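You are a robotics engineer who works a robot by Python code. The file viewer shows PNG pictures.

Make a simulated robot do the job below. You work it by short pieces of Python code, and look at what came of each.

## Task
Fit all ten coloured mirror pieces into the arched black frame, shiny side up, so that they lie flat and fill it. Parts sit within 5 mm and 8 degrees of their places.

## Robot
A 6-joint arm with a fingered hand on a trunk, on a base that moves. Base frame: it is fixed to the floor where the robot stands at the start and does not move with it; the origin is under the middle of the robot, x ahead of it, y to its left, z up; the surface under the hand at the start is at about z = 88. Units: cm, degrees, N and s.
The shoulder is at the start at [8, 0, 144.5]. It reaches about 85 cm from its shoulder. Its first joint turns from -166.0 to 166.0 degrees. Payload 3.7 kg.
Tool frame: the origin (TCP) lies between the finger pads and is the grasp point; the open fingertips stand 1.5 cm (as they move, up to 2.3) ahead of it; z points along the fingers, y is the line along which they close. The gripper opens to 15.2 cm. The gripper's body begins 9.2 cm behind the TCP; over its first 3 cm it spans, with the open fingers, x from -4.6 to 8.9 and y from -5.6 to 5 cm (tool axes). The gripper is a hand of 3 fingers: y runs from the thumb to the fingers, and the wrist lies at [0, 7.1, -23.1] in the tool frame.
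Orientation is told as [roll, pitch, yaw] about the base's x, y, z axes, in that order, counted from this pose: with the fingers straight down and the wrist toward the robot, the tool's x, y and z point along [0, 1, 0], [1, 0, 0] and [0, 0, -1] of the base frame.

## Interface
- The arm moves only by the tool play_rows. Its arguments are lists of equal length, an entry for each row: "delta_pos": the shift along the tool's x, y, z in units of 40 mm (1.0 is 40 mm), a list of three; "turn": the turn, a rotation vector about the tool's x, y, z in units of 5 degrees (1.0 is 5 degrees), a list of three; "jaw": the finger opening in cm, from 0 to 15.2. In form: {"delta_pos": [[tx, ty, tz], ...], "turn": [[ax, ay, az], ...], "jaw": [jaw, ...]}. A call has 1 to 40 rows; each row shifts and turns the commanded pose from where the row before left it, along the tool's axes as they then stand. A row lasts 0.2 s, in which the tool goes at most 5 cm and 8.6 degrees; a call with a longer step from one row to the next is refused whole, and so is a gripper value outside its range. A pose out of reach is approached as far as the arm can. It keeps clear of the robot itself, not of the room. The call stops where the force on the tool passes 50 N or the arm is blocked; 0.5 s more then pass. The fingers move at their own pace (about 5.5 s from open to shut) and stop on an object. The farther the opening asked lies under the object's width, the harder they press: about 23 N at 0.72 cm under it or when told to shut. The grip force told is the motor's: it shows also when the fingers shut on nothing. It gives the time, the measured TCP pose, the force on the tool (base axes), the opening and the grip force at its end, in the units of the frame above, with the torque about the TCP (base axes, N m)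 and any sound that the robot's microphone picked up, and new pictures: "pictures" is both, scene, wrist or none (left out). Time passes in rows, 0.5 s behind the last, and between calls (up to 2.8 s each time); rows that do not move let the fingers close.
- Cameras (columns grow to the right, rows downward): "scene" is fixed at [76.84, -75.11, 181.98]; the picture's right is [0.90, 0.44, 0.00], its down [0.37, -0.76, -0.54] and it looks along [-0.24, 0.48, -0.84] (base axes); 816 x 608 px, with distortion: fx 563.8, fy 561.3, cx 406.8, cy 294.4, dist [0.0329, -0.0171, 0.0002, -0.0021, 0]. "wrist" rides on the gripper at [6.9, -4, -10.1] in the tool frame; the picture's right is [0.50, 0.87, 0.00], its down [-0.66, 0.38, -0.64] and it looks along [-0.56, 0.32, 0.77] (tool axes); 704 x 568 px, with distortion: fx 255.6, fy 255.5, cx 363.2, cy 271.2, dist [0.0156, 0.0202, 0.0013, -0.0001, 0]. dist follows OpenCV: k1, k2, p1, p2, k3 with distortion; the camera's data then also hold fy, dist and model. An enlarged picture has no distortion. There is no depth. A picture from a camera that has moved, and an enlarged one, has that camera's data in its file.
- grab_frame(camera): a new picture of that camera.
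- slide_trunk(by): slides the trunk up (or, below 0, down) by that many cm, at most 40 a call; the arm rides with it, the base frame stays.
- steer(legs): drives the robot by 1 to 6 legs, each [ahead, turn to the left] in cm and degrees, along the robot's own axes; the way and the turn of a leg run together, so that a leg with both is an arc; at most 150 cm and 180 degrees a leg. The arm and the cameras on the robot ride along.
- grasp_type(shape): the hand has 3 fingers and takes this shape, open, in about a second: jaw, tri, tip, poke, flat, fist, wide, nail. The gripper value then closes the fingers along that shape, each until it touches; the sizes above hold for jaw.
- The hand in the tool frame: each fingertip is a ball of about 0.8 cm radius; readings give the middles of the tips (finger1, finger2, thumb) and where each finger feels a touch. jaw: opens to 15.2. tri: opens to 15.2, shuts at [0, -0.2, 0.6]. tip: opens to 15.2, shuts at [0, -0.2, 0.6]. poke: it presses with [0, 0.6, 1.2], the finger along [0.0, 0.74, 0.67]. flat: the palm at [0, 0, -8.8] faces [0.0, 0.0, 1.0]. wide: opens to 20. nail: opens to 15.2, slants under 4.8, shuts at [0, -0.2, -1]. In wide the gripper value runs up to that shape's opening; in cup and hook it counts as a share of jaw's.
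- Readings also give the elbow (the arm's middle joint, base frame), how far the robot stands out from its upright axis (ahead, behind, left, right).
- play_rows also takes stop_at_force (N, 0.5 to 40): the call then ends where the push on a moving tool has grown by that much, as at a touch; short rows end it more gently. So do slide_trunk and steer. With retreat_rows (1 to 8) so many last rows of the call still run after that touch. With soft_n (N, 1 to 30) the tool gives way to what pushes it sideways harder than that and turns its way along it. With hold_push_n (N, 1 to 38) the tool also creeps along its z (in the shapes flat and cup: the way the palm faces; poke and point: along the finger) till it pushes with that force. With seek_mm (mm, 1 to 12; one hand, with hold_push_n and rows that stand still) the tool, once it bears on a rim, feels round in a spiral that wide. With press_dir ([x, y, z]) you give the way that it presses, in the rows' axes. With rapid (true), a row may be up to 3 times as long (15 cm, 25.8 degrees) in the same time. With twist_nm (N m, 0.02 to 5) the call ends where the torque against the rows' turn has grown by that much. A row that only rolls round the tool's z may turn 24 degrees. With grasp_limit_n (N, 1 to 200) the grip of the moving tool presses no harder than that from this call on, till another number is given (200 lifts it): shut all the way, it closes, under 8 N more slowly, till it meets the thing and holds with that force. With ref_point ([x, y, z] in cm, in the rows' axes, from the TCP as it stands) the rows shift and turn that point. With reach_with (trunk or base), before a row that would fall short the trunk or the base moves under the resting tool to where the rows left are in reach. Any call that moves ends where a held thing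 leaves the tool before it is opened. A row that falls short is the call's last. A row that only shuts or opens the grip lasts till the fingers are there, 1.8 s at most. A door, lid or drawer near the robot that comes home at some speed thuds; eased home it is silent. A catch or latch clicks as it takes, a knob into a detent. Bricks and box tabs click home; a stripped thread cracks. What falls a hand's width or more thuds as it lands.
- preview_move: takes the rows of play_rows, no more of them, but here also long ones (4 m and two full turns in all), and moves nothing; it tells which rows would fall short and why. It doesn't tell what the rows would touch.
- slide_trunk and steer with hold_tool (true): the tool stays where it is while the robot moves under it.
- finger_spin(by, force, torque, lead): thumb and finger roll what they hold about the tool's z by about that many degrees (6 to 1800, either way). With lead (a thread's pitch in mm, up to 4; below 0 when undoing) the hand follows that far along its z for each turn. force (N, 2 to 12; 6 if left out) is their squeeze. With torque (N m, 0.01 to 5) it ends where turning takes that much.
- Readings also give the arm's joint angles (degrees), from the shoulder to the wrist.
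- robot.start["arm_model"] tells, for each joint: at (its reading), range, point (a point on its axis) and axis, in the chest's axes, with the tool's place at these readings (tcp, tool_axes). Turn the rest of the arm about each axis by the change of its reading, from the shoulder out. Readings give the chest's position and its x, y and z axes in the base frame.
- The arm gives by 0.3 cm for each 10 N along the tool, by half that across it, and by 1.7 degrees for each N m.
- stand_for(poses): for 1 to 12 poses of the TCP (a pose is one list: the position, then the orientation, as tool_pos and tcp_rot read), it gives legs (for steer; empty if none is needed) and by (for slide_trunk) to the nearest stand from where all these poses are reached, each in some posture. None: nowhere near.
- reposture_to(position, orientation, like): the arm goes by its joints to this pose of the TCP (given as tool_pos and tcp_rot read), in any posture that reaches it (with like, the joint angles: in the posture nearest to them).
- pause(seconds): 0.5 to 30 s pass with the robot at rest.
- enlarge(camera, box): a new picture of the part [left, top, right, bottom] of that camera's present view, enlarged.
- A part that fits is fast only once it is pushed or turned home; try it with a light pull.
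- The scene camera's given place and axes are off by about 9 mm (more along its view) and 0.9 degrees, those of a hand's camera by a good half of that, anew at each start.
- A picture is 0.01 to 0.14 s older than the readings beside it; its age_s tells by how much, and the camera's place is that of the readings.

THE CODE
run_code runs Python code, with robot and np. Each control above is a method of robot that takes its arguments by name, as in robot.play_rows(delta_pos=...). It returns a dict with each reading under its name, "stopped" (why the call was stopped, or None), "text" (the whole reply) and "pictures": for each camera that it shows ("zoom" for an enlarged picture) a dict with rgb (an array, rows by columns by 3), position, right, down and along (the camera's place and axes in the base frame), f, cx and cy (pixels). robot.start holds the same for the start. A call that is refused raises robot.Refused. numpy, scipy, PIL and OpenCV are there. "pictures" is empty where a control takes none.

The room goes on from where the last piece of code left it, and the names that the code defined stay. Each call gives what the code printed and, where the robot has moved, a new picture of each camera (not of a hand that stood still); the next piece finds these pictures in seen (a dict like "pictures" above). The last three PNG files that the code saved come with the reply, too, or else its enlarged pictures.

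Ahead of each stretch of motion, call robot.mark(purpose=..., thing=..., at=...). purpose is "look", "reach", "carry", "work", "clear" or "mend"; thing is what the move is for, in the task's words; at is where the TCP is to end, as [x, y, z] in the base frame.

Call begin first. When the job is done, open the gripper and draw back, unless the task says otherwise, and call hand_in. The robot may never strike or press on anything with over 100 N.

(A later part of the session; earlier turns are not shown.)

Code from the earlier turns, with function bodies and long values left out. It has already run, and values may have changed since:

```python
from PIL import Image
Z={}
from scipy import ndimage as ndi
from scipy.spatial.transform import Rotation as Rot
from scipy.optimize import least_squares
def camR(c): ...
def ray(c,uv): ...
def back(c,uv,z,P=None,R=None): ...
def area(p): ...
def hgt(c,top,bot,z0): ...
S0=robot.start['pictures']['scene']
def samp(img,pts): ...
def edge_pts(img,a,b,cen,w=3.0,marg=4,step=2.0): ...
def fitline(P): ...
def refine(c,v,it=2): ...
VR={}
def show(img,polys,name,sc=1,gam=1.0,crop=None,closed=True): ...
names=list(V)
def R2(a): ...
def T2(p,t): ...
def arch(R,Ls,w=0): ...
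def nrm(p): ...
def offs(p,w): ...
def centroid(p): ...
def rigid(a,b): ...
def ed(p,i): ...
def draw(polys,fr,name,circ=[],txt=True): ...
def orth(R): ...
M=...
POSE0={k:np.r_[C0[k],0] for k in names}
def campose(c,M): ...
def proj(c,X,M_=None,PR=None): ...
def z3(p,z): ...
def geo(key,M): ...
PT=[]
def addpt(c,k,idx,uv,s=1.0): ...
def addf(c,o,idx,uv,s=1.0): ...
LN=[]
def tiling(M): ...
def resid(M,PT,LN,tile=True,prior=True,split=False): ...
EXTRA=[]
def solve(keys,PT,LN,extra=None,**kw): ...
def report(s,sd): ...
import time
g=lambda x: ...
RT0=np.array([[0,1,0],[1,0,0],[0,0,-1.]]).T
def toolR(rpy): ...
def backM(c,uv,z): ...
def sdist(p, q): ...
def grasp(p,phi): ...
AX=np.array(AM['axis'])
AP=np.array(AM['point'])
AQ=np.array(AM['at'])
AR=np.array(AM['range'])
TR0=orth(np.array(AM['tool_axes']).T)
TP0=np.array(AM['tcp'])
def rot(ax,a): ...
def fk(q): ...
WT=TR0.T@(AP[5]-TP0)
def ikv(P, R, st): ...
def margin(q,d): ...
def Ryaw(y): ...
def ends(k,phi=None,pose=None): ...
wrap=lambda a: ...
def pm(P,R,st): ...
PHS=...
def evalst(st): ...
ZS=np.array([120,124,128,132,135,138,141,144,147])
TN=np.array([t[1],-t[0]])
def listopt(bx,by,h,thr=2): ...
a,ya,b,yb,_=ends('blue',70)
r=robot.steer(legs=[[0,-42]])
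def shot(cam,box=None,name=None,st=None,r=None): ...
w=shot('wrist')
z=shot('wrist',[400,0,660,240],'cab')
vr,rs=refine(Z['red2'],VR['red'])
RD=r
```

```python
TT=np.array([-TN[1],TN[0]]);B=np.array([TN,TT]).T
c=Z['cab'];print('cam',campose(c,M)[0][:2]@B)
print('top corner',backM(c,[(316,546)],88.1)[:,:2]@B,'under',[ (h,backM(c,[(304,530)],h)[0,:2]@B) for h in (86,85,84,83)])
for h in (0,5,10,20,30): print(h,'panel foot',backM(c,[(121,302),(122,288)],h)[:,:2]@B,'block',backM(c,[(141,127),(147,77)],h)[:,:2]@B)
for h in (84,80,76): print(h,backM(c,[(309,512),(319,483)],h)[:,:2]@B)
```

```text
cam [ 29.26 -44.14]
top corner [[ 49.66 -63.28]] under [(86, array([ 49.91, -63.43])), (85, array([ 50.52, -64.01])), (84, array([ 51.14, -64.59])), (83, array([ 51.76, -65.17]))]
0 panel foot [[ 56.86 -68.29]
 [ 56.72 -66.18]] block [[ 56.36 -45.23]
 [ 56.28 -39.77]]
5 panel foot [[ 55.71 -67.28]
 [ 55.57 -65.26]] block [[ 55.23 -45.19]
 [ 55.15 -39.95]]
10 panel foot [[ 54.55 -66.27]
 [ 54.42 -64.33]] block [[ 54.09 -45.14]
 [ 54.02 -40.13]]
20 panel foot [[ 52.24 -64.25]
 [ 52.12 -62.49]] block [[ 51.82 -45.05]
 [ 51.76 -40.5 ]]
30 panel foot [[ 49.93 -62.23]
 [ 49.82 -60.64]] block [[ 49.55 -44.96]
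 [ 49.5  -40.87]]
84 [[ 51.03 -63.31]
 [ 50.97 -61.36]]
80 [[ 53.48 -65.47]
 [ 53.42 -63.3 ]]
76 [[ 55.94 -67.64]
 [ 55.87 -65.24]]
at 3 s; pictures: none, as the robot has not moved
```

```python
PHS['green']=[27,30,33,36];PHS['teal']=[-4,0,4,56,60,64];PHS['beige']=[22,26,30,35,39];PHS['yellow']=[-10,-7,-3,0,4,8,12]
EP=[];ER=[];EI=[]
for k in names:
    for ph in PHS[k]:
        a,ya,b,yb,_=ends(k,ph)
        for j in range(3):
            EP+=[np.r_[a,90.2],np.r_[a,92.],np.r_[b,92.5],np.r_[b,90.7]];ER+=list(Ryaw(np.array([ya,ya,yb,yb])+120*j));EI.append((k,ph,j))
EP=np.array(EP);ER=np.array(ER);EK=np.array([e[0] for e in EI])
print(names)
for off in (29.7,28,26):
  for al in range(-33,3,3):
    s_=B@[off,al];E=np.array([evalst([s_[0]-8,s_[1],0,z]) for z in ZS])
    mm=np.minimum(E[:,0],E[:,1]).max(0);free=np.minimum(E[:,0].max(0),E[:,1].max(0))
    print(off,al,s_.round(1),np.array([mm[EK==k].max() for k in names]).round().astype(int),np.array([free[EK==k].max() for k in names]).round().astype(int))
```

```text
['teal', 'yellow', 'blue', 'pink', 'purple', 'red', 'beige', 'brown', 'orange', 'green']
29.7 -33 [ 22.5 -38.3] [ 20  28  15  32  42  10   3   1  -4 -34] [ 20  28  15  35  42  10   3   1  -1 -21]
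29.7 -30 [ 23.1 -35.3] [ 22  26  15  30  43  13   5   4   1 -30] [ 22  26  16  34  43  13   5   4  12 -11]
29.7 -27 [ 23.7 -32.4] [ 24  25  12  29  41  17   7   4   4 -27] [ 24  25  17  34  41  17   7   4  22 -14]
29.7 -24 [ 24.3 -29.4] [ 27  24   9  26  42  20   7   7   8 -17] [ 27  24  19  32  42  20   7   7  26 -16]
29.7 -21 [ 24.9 -26.5] [28 22  7 24 39 21  8 10 11 -8] [28 22 19 33 39 21  8 10 25 -1]
29.7 -18 [ 25.5 -23.6] [24 15  4 21 38 22  9 11 13  0] [27 15 18 29 40 22  9 11 22 11]
29.7 -15 [ 26.1 -20.6] [22  8  1 19 35 27  5 12 14  8] [25  8 18 26 40 27  5 12 20 13]
29.7 -12 [ 26.7 -17.7] [19  9 -4 15 36 26  7 14 14 13] [23  9 14 22 39 26  7 14 18 18]
29.7 -9 [ 27.3 -14.7] [14  6 -9 11 31 20 12 16 16 17] [18  8  0 20 37 20 12 16 16 20]
29.7 -6 [ 27.9 -11.8] [  7   5 -18   6  31  16  17  18  15  20] [ 14   8 -15  15  36  16  17  18  15  23]
29.7 -3 [28.5 -8.9] [  1   5 -30  -1  27  17  23  18  15  23] [ 13   6 -21   2  34  17  23  18  15  25]
29.7 0 [29.1 -5.9] [ -2   3 -41 -11  24  14  30  19  20  27] [ 16   8 -19  -4  31  14  30  19  20  27]
28 -33 [ 20.8 -37.9] [ 22  29  17  30  39  13   4   1  -8 -35] [ 22  29  17  36  39  13   4   1  -8 -27]
28 -30 [ 21.4 -35. ] [ 24  28  13  29  39  16   3   3  -1 -33] [ 24  28  18  34  40  16   3   3   4 -13]
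28 -27 [ 22. -32.] [ 26  27  12  27  40  19   7   3   3 -28] [ 26  27  19  33  41  19   7   3  17 -13]
28 -24 [ 22.6 -29.1] [ 28  26   9  25  37  22   8   7   7 -21] [ 28  26  20  33  40  22   8   7  23 -15]
28 -21 [ 23.2 -26.2] [ 28  20   6  22  36  22   9   8   8 -10] [28 20 20 31 40 22  9  8 23 -6]
28 -18 [ 23.8 -23.2] [25 14  3 20 36 23  7  9 10  0] [28 14 19 28 40 23  7  9 24  9]
28 -15 [ 24.4 -20.3] [23  6 -1 17 34 27  5 10 12  7] [26  7 17 24 39 27  5 10 22 14]
28 -12 [ 25.  -17.3] [18  7 -7 12 33 24  9 12 15 12] [21  7  7 21 38 24  9 12 20 16]
28 -9 [ 25.6 -14.4] [ 13   7 -13   7  30  19  14  13  15  16] [19  9 -7 19 36 19 14 13 18 20]
28 -6 [ 26.2 -11.5] [  7   6 -21   0  28  17  19  16  17  20] [ 15   6 -21   7  33  17  19  16  17  23]
28 -3 [26.8 -8.5] [  0   2 -35  -7  25  18  25  18  14  23] [ 14   7 -20  -4  32  18  25  18  14  25]
28 0 [27.4 -5.6] [ -3   1 -42 -18  23  16  30  16  18  25] [ 17   8 -23  -2  31  16  30  16  18  27]
26 -33 [ 18.9 -37.5] [ 24  31  15  28  38  15   5  -1 -17 -37] [ 24  31  19  35  38  15   6  -1 -17 -34]
26 -30 [ 19.5 -34.6] [ 26  30  13  27  40  18   4   0  -4 -34] [ 26  30  20  35  40  18   4   0  -4 -20]
26 -27 [ 20.1 -31.6] [ 27  29  10  24  37  21   5   3   0 -31] [ 27  29  21  34  38  22   5   3   8 -12]
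26 -24 [ 20.7 -28.7] [ 29  25   8  22  38  20   7   4   4 -28] [ 29  25  20  33  38  20   7   4  17 -14]
26 -21 [ 21.3 -25.8] [ 27  19   4  20  36  21   8   7   6 -13] [ 29  19  19  30  39  21   8   7  23 -13]
26 -18 [ 21.9 -22.8] [24 12  0 17 33 23  9  8  9 -5] [28 13 18 26 38 23  9  8 22  2]
26 -15 [ 22.5 -19.9] [21  6 -3 13 31 27  7  9 10  2] [25  7 13 22 36 27  7  9 19 12]
26 -12 [ 23.1 -16.9] [16  6 -9  8 29 22 11 10 12  9] [22  7  0 21 37 22 11 10 17 15]
26 -9 [ 23.7 -14. ] [ 12   5 -16   2  28  18  16  12  14  14] [ 18   8 -14  10  35  18  16  12  16  20]
26 -6 [ 24.3 -11.1] [  5   4 -28  -5  25  19  21  14  15  18] [ 14   7 -20  -2  32  19  21  14  15  24]
26 -3 [24.9 -8.1] [  0   3 -41 -14  22  19  26  16  13  21] [ 16   8 -18  -2  29  19  26  16  13  27]
26 0 [25.5 -5.2] [ -3   1 -45 -23  21  17  31  15  17  24] [ 13   9 -31  -6  28  17  31  15  17  27]
at 3 s; pictures: none, as the robot has not moved
```

```python
r=robot.steer(legs=[[25.0,-3]]);print(r['text'])
print(np.array(r['chest position'][:2])@B)
```

```text
time_s: 4.9
tool_pos: [33.63, -75.46, 109.3]
tcp_rot: [0.1, 0.2, -45.0]
ft_force: [0.6, 0.6, -0.6]
ft_torque: [0.0, -0.01, -0.02]
gripper_width: 15.19
finger_force: 0.0
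shape: jaw
fingertips: [[7.35, 4.19, 0.59], [-7.25, 4.27, 0.65], [0.03, -8.35, 0.69]]
joint angles: [30.7, 77.2, 0.0, 2.9, -21.1, -114.5, -33.6]
elbow: [32.47, -56.04, 140.46]
trunk travel left (down, up): [-80.6, 3.4]
robot x, y, heading: [18.42, -16.9, -45.2]
stands out: [65.3, 26.8, 30.4, 38.8]
chest position: [18.33, -17.54, 144.5]
chest axes: [[0.706, -0.7082, -0.0018], [0.7082, 0.706, 0.0003], [0.0011, -0.0015, 1.0]]
[ 21.46 -13.53]
at 5 s; pictures: scene, wrist
```

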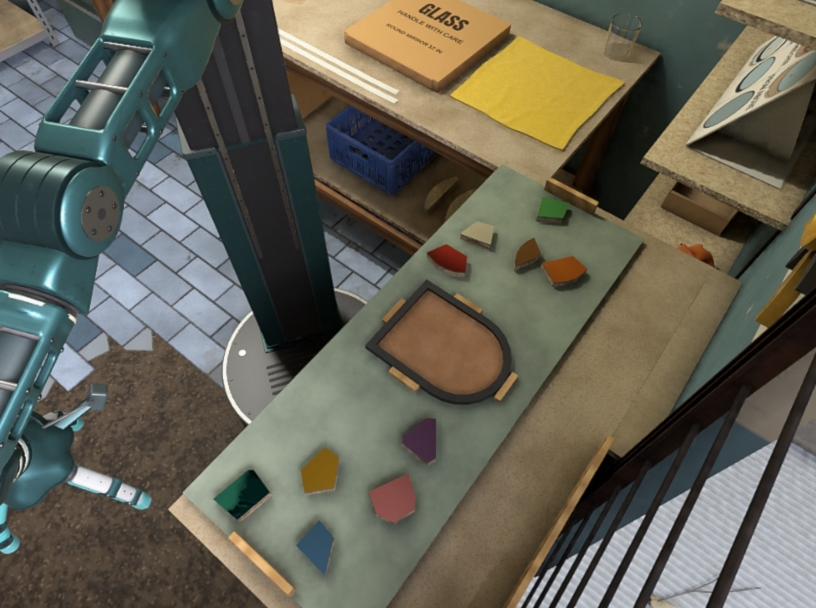

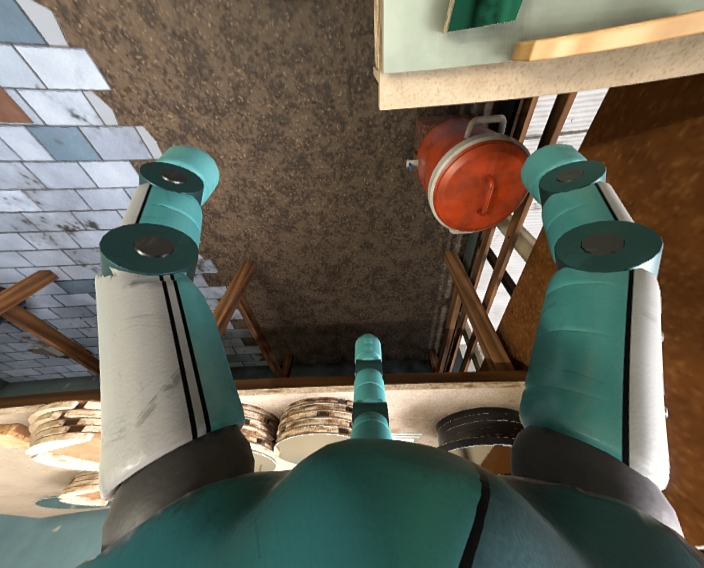

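```python
RE=r
a=shot('scene',[75,460,165,527],'tipE');b=shot('scene',[0,505,70,557],'tipF')
c=shot('wrist',[85,135,255,275],'pinL');d=shot('wrist',[505,135,675,275],'pinR')
Image.fromarray(np.c_['1',g(a),g(b)] if callable(g) else a['rgb']).save('im/t2.png')
Image.fromarray(np.c_['1',show(c['rgb'],[],None,1,0.6),show(d['rgb'],[],None,1,0.6)]).save('im/t3.png')
listopt(18.33,-17.54,-45.07,0)
```

```text
[120 124 128 132 135 138 141 144 147]
teal 4 2 yaw 132 -> 51 q6 157 -> -64 [-9 -9 -9 -9 -9 -9 -9 -5  0]
teal 56 2 yaw -175 -> 103 q6 101 -> -112 [-9 -8 -2  4  8 13 18 23 19]
teal 60 2 yaw -171 -> 107 q6 98 -> -116 [-9 -6 -1  6 10 15 20 25 17]
teal 64 2 yaw -167 -> 111 q6 94 -> -120 [-9 -5  1  7 12 17 21 25 14]
yellow -10 0 yaw -148 -> 157 q6 85 -> -156 [-9 -5 -1  4  7  9 11 12 14]
yellow -7 0 yaw -145 -> 160 q6 83 -> -160 [-9 -6 -2  3  5  6  7  9 10]
yellow -3 0 yaw -141 -> 164 q6 79 -> -166 [-9 -8 -4  0  1  2  3  4  5]
yellow 0 0 yaw -138 -> 167 q6 77 -> -170 [-9 -9 -5 -2 -2 -1  0  0  1]
blue 60 2 yaw -165 -> 107 q6 100 -> -109 [-9 -9 -9 -7 -2  2 -3 -9 -9]
blue 65 2 yaw -160 -> 112 q6 92 -> -113 [-9 -9 -9 -4  0  1 -7 -9 -9]
blue 70 2 yaw -155 -> 117 q6 93 -> -121 [-9 -9 -8 -2  3 -3 -9 -9 -9]
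blue 74 2 yaw -151 -> 121 q6 87 -> -124 [-9 -9 -7  0  1 -6 -9 -9 -9]
pink 85 2 yaw -164 -> 132 q6 116 -> -132 [-9 -3  3 10 15 20 12  3 -7]
pink 90 2 yaw -159 -> 137 q6 111 -> -136 [-8 -2  5 12 17 17  9  0 -9]
pink 95 2 yaw -154 -> 142 q6 110 -> -143 [-8 -1  6 13 19 14  6 -3 -9]
pink 100 2 yaw -149 -> 147 q6 105 -> -148 [-7  0  7 15 18 11  3 -6 -9]
pink 105 2 yaw -144 -> 152 q6 104 -> -155 [-7  1  8 15 15  8  0 -8 -9]
purple 47 0 yaw -168 -> -145 q6 130 -> 129 [-3  3  9 15 21 26 31 36 31]
purple 47 2 yaw 71 -> 94 q6 -88 -> -97 [-9 -9 -4  0  4  9 13 18  9]
purple 55 0 yaw -160 -> -137 q6 121 -> 121 [-5  1  6 13 17 22 27 32 27]
purple 55 2 yaw 79 -> 102 q6 -96 -> -104 [-9 -6 -1  4  9 13 17 22 13]
purple 62 0 yaw -153 -> -130 q6 114 -> 115 [-6 -1  4 10 14 19 24 29 23]
purple 62 2 yaw 86 -> 109 q6 -102 -> -110 [-8 -3  2  8 12 17 21 26 17]
purple 70 0 yaw -145 -> -122 q6 106 -> 107 [-8 -4  1  6 11 15 20 25 18]
purple 70 2 yaw 94 -> 117 q6 -110 -> -117 [-5  0  5 11 16 20 25 30 21]
purple 78 0 yaw -137 -> -114 q6 98 -> 100 [-9 -7 -2  3  7 11 16 20 13]
purple 78 2 yaw 102 -> 125 q6 -118 -> -125 [-4  2  8 14 19 24 29 35 25]
red 22 0 yaw 167 -> -170 q6 -136 -> 148 [-9 -2  6 13 15 16 18 20 22]
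red 80 0 yaw -134 -> -112 q6 148 -> 88 [-9 -9 -4  0  4  8 13 18 23]
red 80 2 yaw 105 -> 127 q6 -79 -> -129 [-9 -9 -9 -9 -9 -8 -3  1  6]
red 84 0 yaw -130 -> -108 q6 143 -> 84 [-9 -9 -7 -2  2  6 11 15 20]
red 84 2 yaw 109 -> 131 q6 -82 -> -134 [-9 -9 -9 -9 -9 -6 -1  3  8]
red 88 0 yaw -126 -> -104 q6 138 -> 81 [-9 -9 -9 -4  0  4  8 13 18]
red 88 2 yaw 113 -> 135 q6 -86 -> -139 [-9 -9 -9 -9 -8 -4  1  5 10]
beige 22 0 yaw -158 -> -170 q6 -164 -> 156 [-7 -1  1  2  3  4  5  6  7]
beige 26 0 yaw -154 -> -166 q6 -170 -> 151 [-7 -3 -2 -2 -1 -1  0  1  1]
beige 26 2 yaw 85 -> 73 q6 -49 -> -77 [-9 -9 -9 -9 -9 -9 -9 -5  1]
beige 30 2 yaw 89 -> 77 q6 -53 -> -80 [-9 -9 -9 -9 -9 -9 -9 -4  2]
beige 35 2 yaw 94 -> 82 q6 -57 -> -84 [-9 -9 -9 -9 -9 -9 -7 -2  4]
beige 39 0 yaw -141 -> -153 q6 171 -> 136 [-8 -4 -3 -3 -2 -2 -1  0  0]
beige 39 2 yaw 98 -> 86 q6 -61 -> -87 [-9 -9 -9 -9 -9 -9 -5  0  6]
brown 5 1 yaw 112 -> -67 q6 -78 -> 55 [-9 -9 -9 -9 -8 -3  3 -2 -9]
brown 5 2 yaw -127 -> 52 q6 145 -> -57 [-9 -9 -9 -9 -8 -3  3 -1 -9]
brown 10 1 yaw 117 -> -62 q6 -82 -> 50 [-9 -9 -9 -9 -9 -4  2 -5 -9]
brown 10 2 yaw -122 -> 57 q6 139 -> -62 [-9 -9 -9 -9 -5 -1  5  1 -8]
brown 15 1 yaw 122 -> -57 q6 -87 -> 44 [-9 -9 -9 -9 -9 -6  1 -8 -9]
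brown 15 2 yaw -117 -> 62 q6 134 -> -67 [-9 -9 -9 -7 -3  1  7  4 -5]
brown 20 2 yaw -112 -> 67 q6 128 -> -72 [-9 -9 -9 -5 -1  3  8  7 -3]
orange 92 0 yaw 163 -> -100 q6 -131 -> 100 [-9 -7 -3  2  5 10  7 -1 -9]
orange 96 0 yaw 167 -> -96 q6 -131 -> 92 [-9 -9 -5  0  4  8  9  0 -9]
orange 100 0 yaw 171 -> -92 q6 -137 -> 88 [-9 -9 -7 -2  2  6 10  2 -8]
orange 105 0 yaw 176 -> -87 q6 -144 -> 84 [-9 -9 -9 -4  0  4  8  3 -6]
green 36 0 yaw 133 -> -156 q6 -89 -> 151 [-9 -8  0 -6 -9 -9 -9 -9 -9]
at 5 s; pictures: t2.png, t3.png
```

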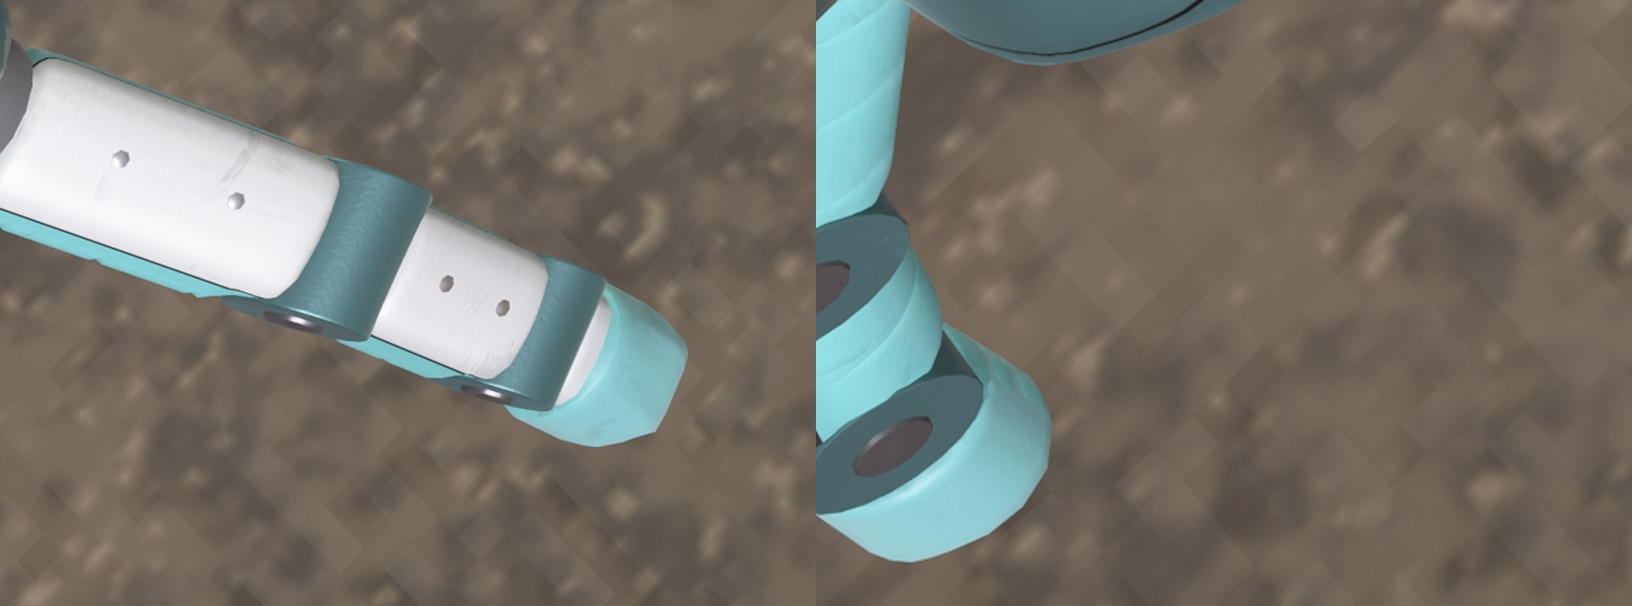

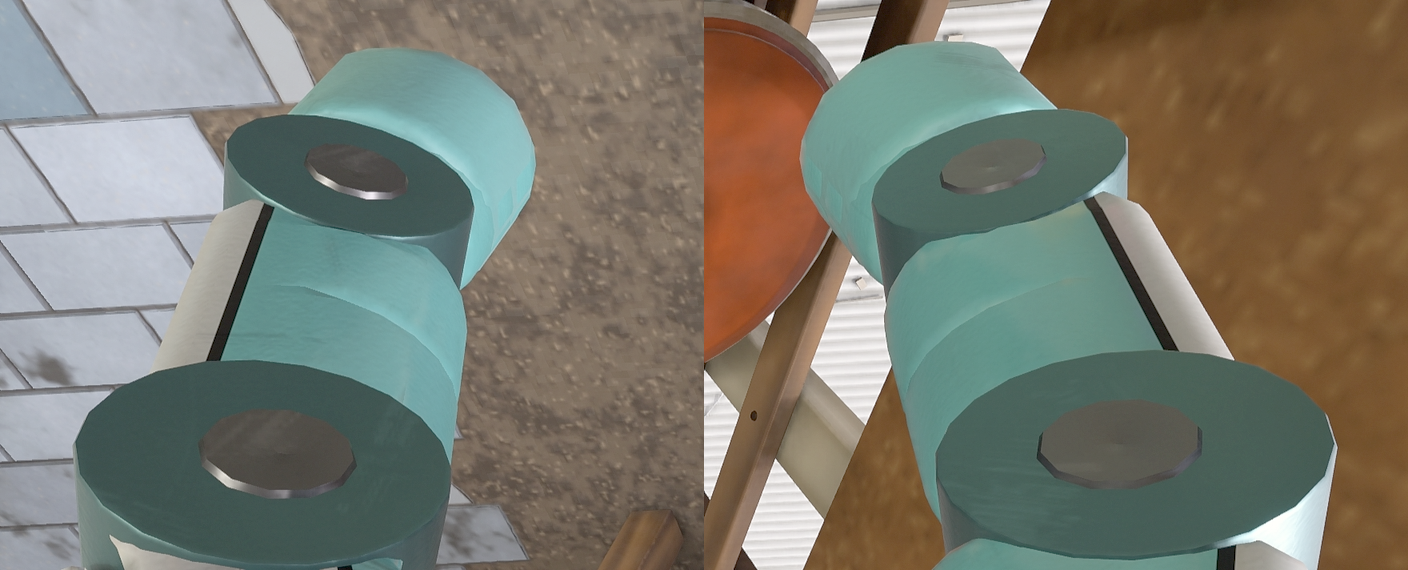

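```python
with np.printoptions(precision=4):
  for rr,c in ((robot.start,Z['wA']),(RD,Z['cab']),(RE,Z['pinL'])):
    R=toolR(rr['tcp_rot']);print(R.T@(c['position']-np.array(rr['tool_pos'])),(R.T@camR(c)).T.ravel(),rr['tool_pos'],rr['tcp_rot'])
    p,Rf=fk(rr['joint angles']);CA=np.array(rr['chest axes']).T;print('   fk',CA@p+rr['chest position'],Rot.from_matrix(CA@Rf@RT0.T).as_euler('xyz',degrees=True))
RDG={'s0':robot.start,'sD':RD,'sE':RE}
M['n_sD']=np.zeros(6);M['n_sE']=np.zeros(6)
for k in ('pinL','pinR'): Z[k]['st']='sE';Z[k]['tcp']=np.array(RE['tool_pos'])
M['h_p1']=np.array([8,1.1,-4.]);M['h_p2']=np.array([8.5,1,-1.]);M['h_n']=np.array([9,0.5,1.4])
for i,v in enumerate([(6.5,-7),(7.8,-6),(9,-3),(9.3,-2)]): M['h_s%d'%(i+1)]=np.array(v,float)
FD={'f1':np.array([.8660,.5,0]),'f2':np.array([-.8660,.5,0]),'th':np.array([0,-1.,0])}
HO=[('tipA','s0','th',{'p1':(323,299),'p2':(263,437)}),('tipB','s0','f1',{'p1':(376,245),'p2':(442,379)}),
('tipC','s0','f2',{'s3':(376.5,193.5),'s4':(380,271),'n+':(345,524),'n-':(439,521)}),
('tipD','sD','f1',{'s1':(56,97),'s2':(164,157),'s3':(361,284),'s4':(414,324),'p1':(219,299),'p2':(399,426),'n-':(585,455),'n+':(561,506)}),
('tipE','sE','f1',{'s1':(121,159),'s2':(236,201),'s3':(447,284),'s4':(503,308),'p1':(292,324),'p2':(486,396),'n-':(688,351),'n+':(657,431)}),
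('tipF','sE','f2',{'p2':(78,448)}),('pinL','sE','th',{'p1':(278,450),'p2':(356,168)}),('pinR','sE','f1',{'p1':(416,443),'p2':(289,163)})]
def toolpose(st,M):
    rr=RDG[st];n=M['n_'+st];return np.array(rr['tool_pos'])+n[3:],Rot.from_rotvec(n[:3]).as_matrix()@toolR(rr['tcp_rot'])
def handres(M):
    out=[]
    for c,st,f,ob in HO:
        p,R=toolpose(st,M);PR=campose(Z[c],M);u=FD[f];t=np.array([-u[1],u[0],0]);sg=np.sign((R.T@(PR[0]-p))@t);X=[]
        for k in ob:
            h=M['h_'+k.rstrip('+-')]
            if len(h)==2: X.append(u*h[0]+[0,0,h[1]])
            else: X.append(u*h[0]+t*h[1]*{'+':1,'-':-1}.get(k[-1],sg)+[0,0,h[2]])
        out.append((proj(Z[c],p+np.array(X)@R.T,PR=PR)-np.array(list(ob.values()))+0.5).ravel()/3)
    return np.concatenate(out)
EXTRA[:]=[handres,lambda M:(M['h_n'][2:]-1.45)/0.1]
s,sd=solve([k for k in M if k not in('th','ins')],PT,LN);report(s,sd)
print({k:M[k] for k in M if k[:2] in('h_','n_')});print(handres(M)*3)
```

```text
[  7.12    -3.855  -10.0166] [ 0.4981  0.8672 -0.002  -0.6632  0.3794 -0.6451 -0.5587  0.3227  0.7641] [51.82, -30.23, 109.52] [0.0, 0.2, 0.0]
   fk [ 51.8871 -30.3187 109.4561] [-0.037   0.0122 -0.0296]
[  7.137   -4.1636 -10.1331] [ 0.5     0.8661 -0.0027 -0.6619  0.3801 -0.646  -0.5584  0.3248  0.7634] [18.38, -57.22, 109.34] [0.1, 0.2, -42.1]
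   fk [ 18.3188 -57.1442 109.3157] [  0.1297   0.191  -42.0676]
[  6.9685  -3.8325 -10.1145] [ 0.4978  0.8673  0.0007 -0.6638  0.3815 -0.6433 -0.5583  0.3198  0.7655] [33.63, -75.46, 109.3] [0.1, 0.2, -45.0]
   fk [ 33.5023 -75.5016 109.2664] [  0.1273   0.1946 -45.0718]
cost 30.7391784861177 387
sc [-0.017  0.726 -0.22 ] [ 0.418 -0.208  1.802] sd [0.084 0.084 0.065] [0.128 0.154 0.185]
wc [0.237 0.22  0.158] [-0.522 -0.007  0.078] sd [0.143 0.086 0.076] [0.029 0.107 0.131]
zt [88.79] sd [0.184]
hr [1.26] sd [0.043]
hf [0.477] sd [0.075]
fr [ 53.658 -26.036  -0.206] sd [0.053 0.068 0.002]
fd [ 7.808 12.98   1.388] sd [0.02  0.029 0.015]
gap [0.085 0.059] sd [0.032 0.038]
{'n_s0': array([ 0.  , -0.  ,  0.  , -0.  , -0.02, -0.01]), 'n_sD': array([-0.  , -0.  ,  0.  , -0.01,  0.08,  0.02]), 'n_sE': array([ 0.  ,  0.  , -0.  ,  0.01, -0.03, -0.01]), 'h_p1': array([ 6.94,  0.95, -4.67]), 'h_p2': array([ 8.1 ,  0.9 , -1.36]), 'h_n': array([9.18, 0.51, 1.46]), 'h_s1': array([ 5.79, -8.02]), 'h_s2': array([ 6.69, -6.75]), 'h_s3': array([ 8.19, -3.81]), 'h_s4': array([ 8.53, -2.81])}
[ 0.27 -2.52  1.1  -1.03 -1.46  1.83  0.89  0.61  0.38  0.1   0.28 -0.02 -0.1   1.01 -2.34 -0.71  0.21 -0.01 -0.19  0.08 -0.01  0.31 -0.19  0.33 -0.86  1.32
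  0.49  1.77  1.35 -6.95 -1.43  3.32 -0.21  0.07  0.23 -0.25  0.05 -1.02  0.34 -0.97 -0.19 -1.04 -0.09  0.15  0.46  2.23 -0.55 -1.79  0.01  0.66 -3.13 -0.2
  7.11  1.74 -1.57 -0.66  5.31 -0.29]
at 5 s; pictures: none, as the robot has not moved
```

```python
HE_P=np.array([6.93,-4.0,-10.1]);HE_R=orth(np.array([[0.5,0.866,0],[-0.6624,0.3824,-0.6441],[-0.5578,0.3221,0.7649]]).T)
CH=[]
def rmean(Rs,w): return orth(sum(R*x for R,x in zip(Rs,w)))
def fuse(rr,c=None,verbose=False):
    Ps=[np.array(rr['tool_pos'])];Rs=[toolR(rr['tcp_rot'])];w=[1.]
    p,Rf=fk(rr['joint angles']);CA=orth(np.array(rr['chest axes']).T)
    Ps.append(CA@p+rr['chest position']);Rs.append(CA@Rf);w.append(1.)
    if c is not None:
        R=orth(camR(c))@HE_R.T;Ps.append(c['position']-R@HE_P);Rs.append(R);w.append(0.5)
    w=np.array(w)/sum(w)
    if verbose: print('  poses',[np.r_[p,rpy(R)] for p,R in zip(Ps,Rs)])
    return w@np.array(Ps),rmean(Rs,w)
def rpy(R): return Rot.from_matrix(R@RT0.T).as_euler('xyz',degrees=True)
TP={'s0':fuse(robot.start,Z['wA']),'sD':fuse(RD,Z['cab']),'sE':fuse(RE,Z['pinL'])}
def toolpose(st,M):
    p,R=TP[st];n=M.get('n_'+st)
    return (p,R) if n is None else (p+n[3:],Rot.from_rotvec(n[:3]).as_matrix()@R)
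SCR=orth(camR(S0));SCP=np.array(S0['position'])
def campose(c,M):
    if c['cam']=='scene': return SCP+SCR@M['sc'][3:],SCR@Rot.from_rotvec(M['sc'][:3]).as_matrix()
    p,R=toolpose(c['st'],M)
    return p+R@(HE_P+HE_R@M['wc'][3:]),R@HE_R@Rot.from_rotvec(M['wc'][:3]).as_matrix()
s,sd=solve([k for k in M if k not in('th','ins')],PT,LN);report(s,sd)
LAST=RE;CMD=[TP['sE'][0].copy(),TP['sE'][1].copy()];JAW=15.2
def stand(z=None):
    c=LAST['chest position'];a=LAST['chest axes'][0];return [c[0],c[1],np.degrees(np.arctan2(a[1],a[0])),c[2] if z is None else z]
def rows(P,R,J):
    p,Rc=CMD;dp=[];tu=[]
    for a,b in zip(P,R):
        dp.append((Rc.T@(a-p)/4).tolist());tu.append((Rot.from_matrix(Rc.T@b).as_rotvec(degrees=True)/5).tolist());p,Rc=a,b
    return dict(delta_pos=dp,turn=tu,jaw=[float(j) for j in np.broadcast_to(J,len(dp))])
def swing(R):
    # R = tilt * Rz(yaw) * RT0
    z=-R[:,2];ax=np.cross([0,0,1.],z);n=np.linalg.norm(ax);tv=ax/(n+1e-12)*np.arctan2(n,z[2]);Y=Rot.from_rotvec(-tv).as_matrix()@R
    return tv,np.degrees(np.arctan2(Y[1,1],Y[0,1]))
def sm(x): x=np.clip(x,0,1);return x*x*(3-2*x)
def plan(p1,R1,top=None,st=None,dyaw=None,lim=109,vmax=3.6,wmax=8.2,e0=0.1,e1=0.06,bulge=0,verbose=True):
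    st=st or stand();p0,R0=CMD;t0,y0=swing(R0);t1,y1=swing(R1);p1=np.array(p1,float)
    sh=np.array(st[:2])+8*np.array([np.cos(np.radians(st[2])),np.sin(np.radians(st[2]))])
    az=lambda w:np.degrees(np.arctan2(w[...,1]-sh[1],w[...,0]-sh[0]))
    a0,a1=az(p0+R0@WT),az(p1+R1@WT)
    if dyaw is None: dyaw=wrap(y1-a1)+a1-wrap(y0-a0)-a0
    s=np.linspace(0,1,241);x=np.clip((s-e0*0.5)/(1-e0*0.5-e1*0.5),0,1)
    v=np.minimum(1,np.minimum(x/max(2*e0,0.05),(1-x)/max(2*e1,0.05)));h=np.cumsum(v);h=(h-h[0])/(h[-1]-h[0])
    P=p0+h[:,None]*(p1-p0)
    if bulge:
        d=P[:,:2]-sh;P[:,:2]+=bulge*d/np.linalg.norm(d,axis=1)[:,None]*np.sin(np.pi*h)[:,None]
    if top is not None:
        f=lambda x:1-(1-np.clip(x,0,1))**2.5
        P[:,2]=top-(top-p0[2])*(1-f(s/0.35))-(top-p1[2])*(1-f((1-s)/0.35))
    Rb=Rot.from_rotvec(t0+h[:,None]*(t1-t0)).as_matrix()@Ryaw(y0+dyaw*h)
    a=np.radians(az(P));axs=np.c_[np.sin(a),-np.cos(a),0*a]
    need=np.full(len(s),np.nan);q=ikv(P,Rb,st)[0]
    lm=lim+max(0,-q[0,5]-lim+.1)*(1-sm(h/0.15))+max(0,-q[-1,5]-lim+.1)*(1-sm((1-h)/0.15))
    for b in range(0,62,1):
        q,d=ikv(P,Rot.from_rotvec(axs*np.radians(b)).as_matrix()@Rb,st)
        need=np.where(np.isnan(need)&(q[:,5]>-lm),b,need)
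        if not np.isnan(need).any(): break
    need=np.nan_to_num(need,nan=60)
    be=ndi.gaussian_filter1d(ndi.maximum_filter1d(need,15),8,mode='nearest')*np.sin(np.pi/2*np.clip(h/0.08,0,1))*np.sin(np.pi/2*np.clip((1-h)/0.08,0,1))
    R=Rot.from_rotvec(axs*np.radians(be)[:,None]).as_matrix()@Rb
    P,R=retime(P,R,vmax,wmax)
    if verbose:
        q,d=ikv(P,R,st);print('plan rows',len(P),'dyaw %.0f tilt %.0f'%(dyaw,be.max()),'d max %.1f end %.1f'%(d.max(),d[-1]),'q5 min %.1f'%q[:,5].min(),'q6',q[:,6].min().round(),q[:,6].max().round(),'end',q[-1].round())
    return P,R
from scipy.spatial.transform import Slerp
def retime(P,R,vmax,wmax,ramp=2.5):
    ro=Rot.from_matrix(R);c=np.maximum(np.linalg.norm(np.diff(P,axis=0),axis=1)/vmax,np.degrees((ro[:-1].inv()*ro[1:]).magnitude())/wmax)+1e-9
    c=np.r_[0,np.cumsum(c)];n=max(2,int(np.ceil(c[-1])))
    while True:
        i=np.arange(n)+0.5;v=np.minimum(1,np.minimum(i,n-i)/ramp)
        if v.sum()>=c[-1]: break
        n+=1
    t=np.minimum(np.cumsum(v)/v.sum()*c[-1],c[-1])
    return np.stack([np.interp(t,c,P[:,j]) for j in range(3)],1),Slerp(c,ro)(t).as_matrix()
for k in names: POSE0[k]=POSE0[k]
a,ya,b,yb,g_=ends('blue',68);print(a,wrap(ya+240),b,wrap(yb+240),g_['r'])
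P,R=plan(np.r_[a,94.5],Ryaw(ya+240)[0],e0=0,e1=0,st=stand(136))
print(robot.preview_move(**rows(P,R,8))['text'])
P2=np.r_[P,[np.r_[a,92.5],np.r_[a,90.6]]];R_=np.r_[R,R[-1:],R[-1:]]
print(robot.preview_move(**rows(P2,R_,8))['text']);print(ikv(P2,R_,stand())[1])
```

```text
cost 28.399651495160036 387
sc [-0.02   0.668 -0.135] [ 0.545 -0.181  1.738] sd [0.084 0.083 0.062] [0.127 0.153 0.178]
wc [0.217 0.251 0.296] [-0.385  0.041  0.051] sd [0.142 0.084 0.078] [0.03  0.105 0.129]
zt [88.919] sd [0.181]
hr [1.262] sd [0.044]
hf [0.481] sd [0.075]
fr [ 53.721 -26.138  -0.207] sd [0.053 0.065 0.001]
fd [ 7.797 12.971  1.386] sd [0.019 0.027 0.015]
gap [0.084 0.06 ] sd [0.032 0.038]
[ 59.83 -66.81] -156.970922258134 [ 57.14 -21.04] 116.16644341947631 3.122166046247385
plan rows 28 dyaw -112 tilt 61 d max 58.7 end 57.9 q5 min -144.6 q6 -51.0 103.0 end [ 13.  50.  -0.  49.  39. -91. 103.]
would fall short: row 2, 3, 4, 5, 6, 7, 8, 9, 10, 11, 12, 13, 14, 15, 16, 17, 18, 19, 20, 21, 22, 23, 24, 25, 26, 27 (row 2: joint 3, 5 at its end (1 is at the shoulder); short by 0.2 cm and 5.0 degrees; the last pose is in reach with the trunk moved by -15.0 cm; with reach_with the robot looks for a place from which the rows are in reach)
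fingertips at the last pose, as now bent (base frame): [[58.8, -75.1, 94.1], [53.1, -61.7, 94.0], [67.5, -63.5, 94.0]]
would fall short: row 2, 3, 4, 5, 6, 7, 8, 9, 10, 11, 12, 13, 14, 15, 16, 17, 18, 19, 20, 21, 22, 23, 24, 25, 26, 27, 30 (row 2: joint 3, 5 at its end (1 is at the shoulder); short by 0.2 cm and 5.0 degrees; the last pose is in reach with the trunk moved by -5.0 cm; with reach_with the robot looks for a place from which the rows are in reach)
fingertips at the last pose, as now bent (base frame): [[58.8, -75.2, 90.2], [53.1, -61.7, 90.1], [67.5, -63.5, 90.1]]
[59.84 57.93 54.74 51.65 48.73 46.09 43.84 42.1  41.2  41.43 41.81 42.26 42.79 43.38 44.15 45.11 46.18 47.35 48.64 50.07 51.7  53.6  55.79 58.19 60.51 61.17
 61.15 61.15 62.05 62.96]
at 5 s; pictures: scene, wrist
```

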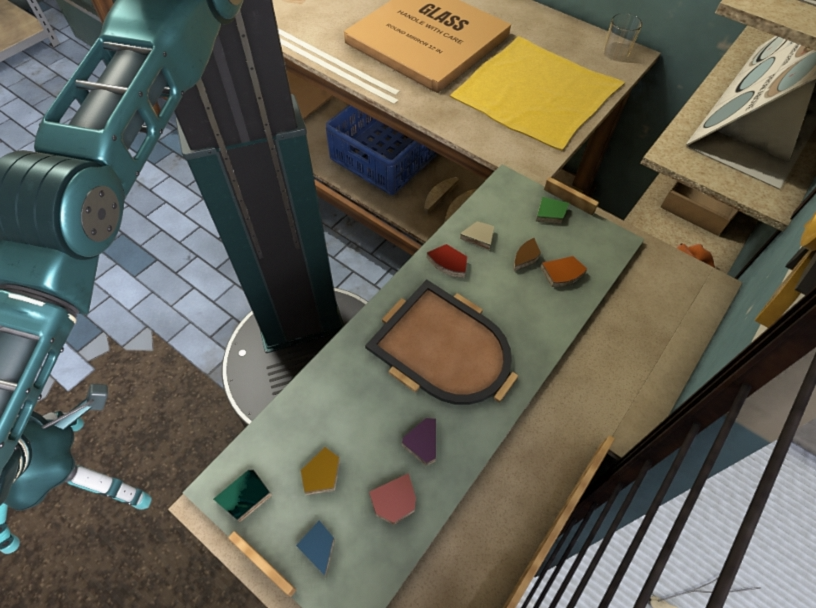

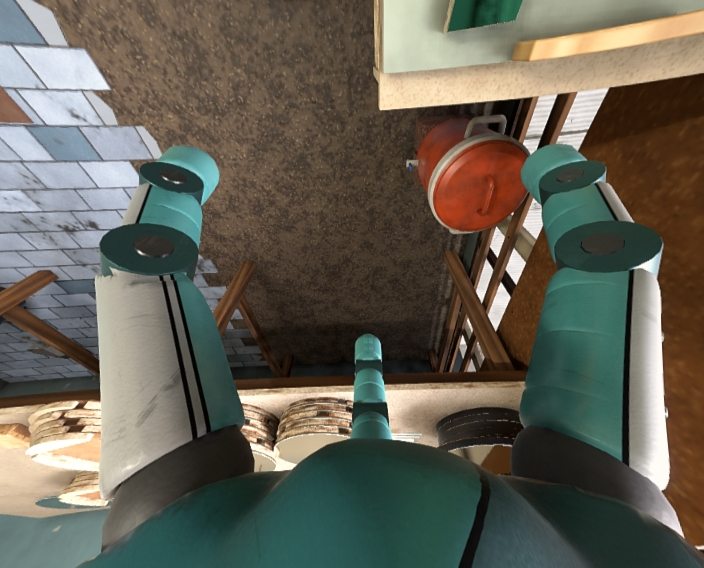

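```python
from scipy.interpolate import BSpline
def fkv(Q,st):
    n=len(Q);R=np.broadcast_to(TR0,(n,3,3));p=np.broadcast_to(TP0,(n,3))
    for i in (6,5,4,3,1,0):
        ax=AX[i];K=np.array([[0,-ax[2],ax[1]],[ax[2],0,-ax[0]],[-ax[1],ax[0],0]]);a=np.radians(Q[:,i]-AQ[i])[:,None,None]
        r=np.eye(3)+np.sin(a)*K+(1-np.cos(a))*(K@K);p=AP[i]+(r@(p-AP[i])[...,None])[...,0];R=r@R
    Bm=rot([0,0,1],st[2]);return p@Bm.T+[st[0],st[1],st[3]],Bm@R
def jplan(p1,R1,clear,rad=5.0,low=2.2,st=None,q0=None,start=None,vmax=3.8,wmax=8.2,wt=0.02,verbose=True,raw=False):
    # joint-space spline: short TCP path, little tilt, within limits, lowest point above clear
    st=st or stand();p0,R0=start or CMD;p1=np.array(p1,float)
    q,d=ikv(np.array([p0,p1]),np.array([R0,R1]),st)
    if q0 is not None: q[0]=q0
    nc=9;kn=np.r_[0,0,0,np.linspace(0,1,nc-2),1,1,1];bs=lambda n:BSpline(kn,np.eye(nc),3)(np.linspace(0,1,n));Bm=bs(41);J=[0,1,3,4,5,6]
    gv=np.array([kn[i+1:i+4].mean() for i in range(nc)]);C=q[0]+gv[:,None]*(q[1]-q[0]);s=np.linspace(0,1,41)
    lo=np.tile(AR[:,0]+5,(41,1));hi=np.tile(AR[:,1]-5,(41,1));lo[:,3]=36
    for e,w in ((0,1-sm(s/0.25)),(1,1-sm((1-s)/0.25))):
        lo-=w[:,None]*np.maximum(0,lo[20]-q[e]);hi+=w[:,None]*np.maximum(0,q[e]-hi[20])
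    lw=lambda P,R:P[...,2]+low*R[...,2,2]-rad*np.hypot(R[...,0,2],R[...,1,2])
    cl=clear-max(0,clear-lw(p0,R0))*(1-np.clip(s/0.15,0,1))**2-max(0,clear-lw(p1,R1))*(1-np.clip((1-s)/0.15,0,1))**2
    def mk(x):
        D=C.copy();D[1:-1,J]=x.reshape(nc-2,6);return D
    def fn(x):
        Q=Bm@mk(x);P,R=fkv(Q,st)
        return np.concatenate([np.diff(P,axis=0).ravel()*0.7,np.diff(P,2,axis=0).ravel()*2,np.diff(R,axis=0).ravel()*14,np.diff(R,2,axis=0).ravel()*20,(R[:,:2,2]*57*wt).ravel(),np.diff(Q,axis=0).ravel()*0.05,
            np.maximum(0,lo-Q)[:,J].ravel()*1.5,np.maximum(0,Q-hi)[:,J].ravel()*1.5,np.maximum(0,cl-lw(P,R))*6])
    so=least_squares(fn,C[1:-1,J].ravel(),max_nfev=60)
    Q=bs(201)@mk(so.x);P,R=fkv(Q,st);s=np.linspace(0,1,201)[:,None]
    P=P+(1-s)*(p0-P[0])+s*(p1-P[-1]);R=Rot.from_rotvec((1-s)*Rot.from_matrix(R0@R[0].T).as_rotvec()+s*Rot.from_matrix(R1@R[-1].T).as_rotvec()).as_matrix()@R
    if verbose: print('len %.0f of %.0f'%(np.linalg.norm(np.diff(P,axis=0),axis=1).sum(),np.linalg.norm(p1-p0)),'tilt %.0f'%np.degrees(np.arccos(-R[:,2,2])).max(),'low %.1f ztop %.1f xmax %.0f'%(lw(P,R)[20:-20].min(),P[:,2].max(),P[:,0].max()),'d',d,'\n q min',Q.min(0).round(),'max',Q.max(0).round(),'end',q[1].round())
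    return (P,R) if raw else retime(P,R,vmax,wmax)
for z in (135,136,137,138):
    print(z,*ikv(np.array([np.r_[a,90.6],np.r_[b,91.2],np.r_[b,93]]),Ryaw(np.array([ya,yb,yb])+240),stand(z)))
t=time.time()
P,R=jplan(np.r_[a,95.5],Ryaw(ya+240)[0],95,rad=7,low=1.5,st=stand(136.5),q0=LAST['joint angles'],start=(CMD[0]-[0,0,8],CMD[1]));print(len(P),time.time()-t);print(P[::2])
```

```text
135 [[  12.6    50.56   -0.     41.94   39.49  -85.98   98.74]
 [ -60.88    7.63    0.    118.56  -42.64 -111.03 -121.73]
 [ -60.88    9.22    0.    120.91  -43.76 -113.9  -124.65]] [58.89 37.47 36.51]
136 [[  12.6    50.97   -0.     38.88   39.64  -83.95   97.05]
 [ -60.88    6.84    0.    117.17  -42.1  -109.41 -120.16]
 [ -60.88    8.31    0.    119.63  -43.11 -112.31 -123.01]] [59.26 38.03 37.04]
137 [[  12.6    51.64   -0.     35.27   39.88  -81.68   95.15]
 [ -60.88    6.11    0.    115.73  -41.61 -107.79 -118.63]
 [ -60.88    7.47    0.    118.29  -42.53 -110.7  -121.41]] [59.65 38.62 37.58]
138 [[  12.6    52.72   -0.     30.76   40.26  -79.05   92.91]
 [ -60.88    5.44    0.    114.23  -41.17 -106.17 -117.13]
 [ -60.88    6.69    0.    116.89  -42.   -109.09 -119.85]] [60.05 39.21 38.15]
len 36 of 28 tilt 28 low 94.9 ztop 101.3 xmax 60 d [60.48 57.75] 
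 q min [  13.   50.    0.    3.  -21. -115.  -34.] max [ 31.  77.   0.  50.  39. -92. 104.] end [ 13.  50.  -0.  50.  39. -92. 104.]
19 0.2218189239501953
[[ 33.98 -75.86 101.17]
 [ 36.85 -79.   100.05]
 [ 40.35 -82.05  99.32]
 [ 44.01 -82.41  99.54]
 [ 47.12 -80.24  99.25]
 [ 49.84 -77.12  98.64]
 [ 52.65 -74.    98.15]
 [ 55.59 -71.01  97.49]
 [ 58.61 -68.03  96.3 ]
 [ 59.83 -66.81  95.5 ]]
at 5 s; pictures: none, as the robot has not moved
```

```python
def trunk(by,**kw):
    global LAST
    LAST=robot.slide_trunk(by=by,**kw)
    if not kw.get('hold_tool'): CMD[0]=CMD[0]+[0,0,by]
    brief(LAST)
def brief(r):
    p,R=fuse(r)
    print('t',r['time_s'],'stop',r['stopped'],'pos',p,rpy(R),'err',p-CMD[0],Rot.from_matrix(R@CMD[1].T).as_rotvec(degrees=True),'\n  F',r['ft_force'],'w',r['gripper_width'],'grip',r['finger_force'],'chest',r['chest position'],'q',r['joint angles'],'\n  tips',r['fingertips'],{k:v for k,v in r.items() if k not in robot.start})
trunk(-8)
P,R=jplan(np.r_[a,95.5],Ryaw(ya+240)[0],95,rad=7,low=1.5,q0=LAST['joint angles'])
print(robot.preview_move(**rows(P,R,7))['text'])
```

```text
t 6.4 stop None pos [ 33.51 -75.4  101.48] [  0.03  -0.01 -45.1 ] err [-0.1   0.09  0.19] [-0.22 -0.09 -0.05] 
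  F [0.3, -0.5, 0.7] w 15.19 grip 0.0 chest [18.28, -17.28, 136.64] q [30.7, 77.2, 0.0, 3.1, -21.1, -114.6, -33.6] 
  tips [[7.35, 4.19, 0.59], [-7.25, 4.27, 0.65], [0.03, -8.35, 0.69]] {}
code25:30: RuntimeWarning: invalid value encountered in arccos
  if verbose: print('len %.0f of %.0f'%(np.linalg.norm(np.diff(P,axis=0),axis=1).sum(),np.linalg.norm(p1-p0)),'tilt %.0f'%np.degrees(np.arccos(-R[:,2,2])).max(),'low %.1f ztop %.1f xmax %.0f'%(lw(P,R)[20:-20].min(),P[:,2].max(),P[:,0].max()),'d',d,'\n q min',Q.min(0).round(),'max',Q.max(0).round(),'end',q[1].round())
len 36 of 28 tilt nan low 94.8 ztop 101.3 xmax 60 d [60.77 58.03] 
 q min [  13.   51.    0.    3.  -21. -115.  -34.] max [ 31.  77.   0.  48.  39. -91. 103.] end [ 13.  51.  -0.  48.  39. -91. 103.]
every row is in reach
fingertips at the last pose, as now bent (base frame): [[58.7, -75.1, 95.1], [53.0, -61.7, 95.0], [67.5, -63.5, 95.1]]
at 6 s; pictures: scene, wrist
```

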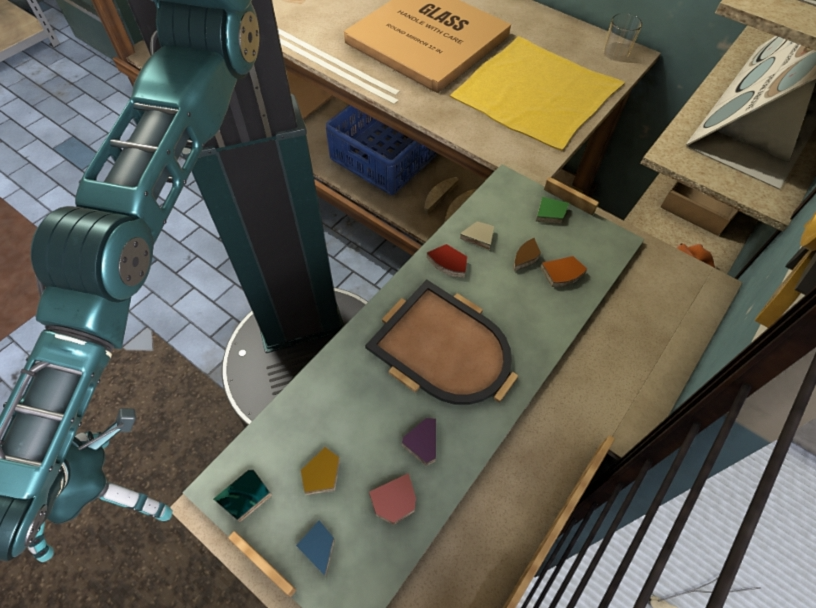

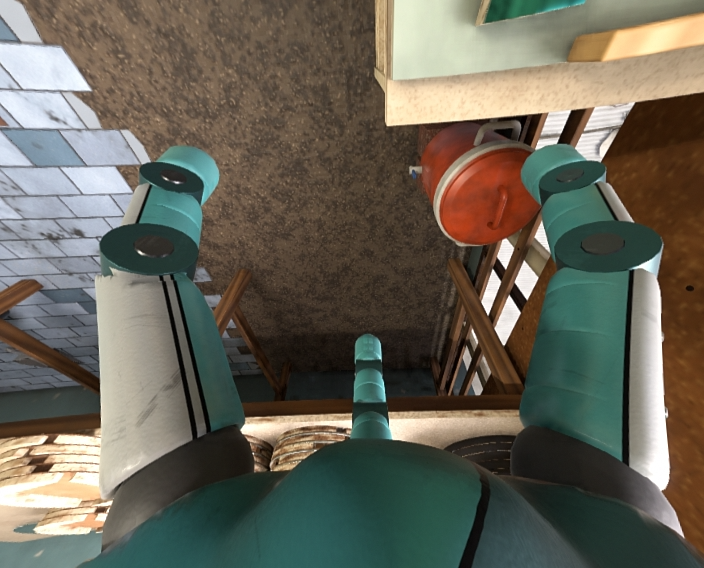

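```python
CH=[(RE['chest position'],RE['chest axes'],RE['trunk travel left (down, up)'][1]),(LAST['chest position'],LAST['chest axes'],LAST['trunk travel left (down, up)'][1])]
def chest(rr):
    p=np.mean([np.array(c[0])+[0,0,c[2]] for c in CH],0);p[2]=0.85*(p[2]-rr['trunk travel left (down, up)'][1])+0.15*rr['chest position'][2]
    return p,orth(np.mean([np.array(c[1]).T for c in CH],0))
def fuse(rr,c=None,verbose=False):
    Ps=[np.array(rr['tool_pos'])];Rs=[toolR(rr['tcp_rot'])];w=[1.]
    p,Rf=fk(rr['joint angles']);cp,CA=chest(rr)
    Ps.append(CA@p+cp);Rs.append(CA@Rf);w.append(1.)
    if c is not None:
        R=orth(camR(c))@HE_R.T;Ps.append(c['position']-R@HE_P);Rs.append(R);w.append(0.4)
    w=np.array(w)/sum(w)
    if verbose: print('  poses',*[np.r_[p,rpy(R)] for p,R in zip(Ps,Rs)])
    return w@np.array(Ps),rmean(Rs,w)
def stand(z=None):
    c,A=chest(LAST);return [c[0],c[1],np.degrees(np.arctan2(A[1,0],A[0,0])),c[2] if z is None else z]
LOG=[]
def play(P,R,J,check=True,**kw):
    global LAST,JAW
    J=np.broadcast_to(J,len(P))
    for i in range(0,len(P),40):
        rw=rows(P[i:i+40],R[i:i+40],J[i:i+40])
        if check:
            pv=robot.preview_move(**rw)['text']
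            if not pv.startswith('every row'): raise RuntimeError(pv)
        LAST=robot.play_rows(**rw,**kw)
        CH.append((LAST['chest position'],LAST['chest axes'],LAST['trunk travel left (down, up)'][1]))
        CMD[:]=[P[i:i+40][-1].copy(),R[i:i+40][-1].copy()];JAW=float(J[i:i+40][-1]);LOG.append((CMD[0],CMD[1],LAST))
        if LAST['stopped']: break
    brief(LAST);return LAST
r=play(P,R,6.4);fuse(r,None,True);print(r['text'])
```

```text
t 10.3 stop None pos [ 59.69 -66.79  95.65] [  -0.01    0.08 -156.91] err [-0.14  0.02  0.15] [ 0.04 -0.08  0.06] 
  F [-0.3, 1.3, -0.1] w 6.44 grip 0.0 chest [18.3, -17.4, 136.53] q [12.7, 50.5, 0.0, 49.7, 39.5, -92.0, 103.5] 
  tips [[3.38, 2.03, 0.6], [-3.36, 1.99, 0.63], [0.0, -4.0, 0.63]] {"joints allow a turn about the tool's z of": [60.0, -20.0]}
  poses [  59.61  -66.83   95.65    0.      0.1  -156.9 ] [  59.76  -66.75   95.65   -0.01    0.07 -156.91]
time_s: 10.3
tool_pos: [59.61, -66.83, 95.65]
tcp_rot: [0.0, 0.1, -156.9]
ft_force: [-0.3, 1.3, -0.1]
ft_torque: [-0.03, 0.0, 0.02]
gripper_width: 6.44
finger_force: 0.0
shape: jaw
fingertips: [[3.38, 2.03, 0.6], [-3.36, 1.99, 0.63], [0.0, -4.0, 0.63]]
joint angles: [12.7, 50.5, 0.0, 49.7, 39.5, -92.0, 103.5]
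elbow: [38.91, -47.5, 117.43]
joints allow a turn about the tool's z of: [60.0, -20.0]
trunk travel left (down, up): [-72.6, 11.4]
robot x, y, heading: [18.42, -16.9, -45.2]
stands out: [75.1, 26.8, 30.4, 30.4]
chest position: [18.3, -17.4, 136.53]
chest axes: [[0.706, -0.7082, 0.0], [0.7082, 0.706, 0.0], [0.0, 0.0, 1.0]]
at 10 s; pictures: scene, wrist
```

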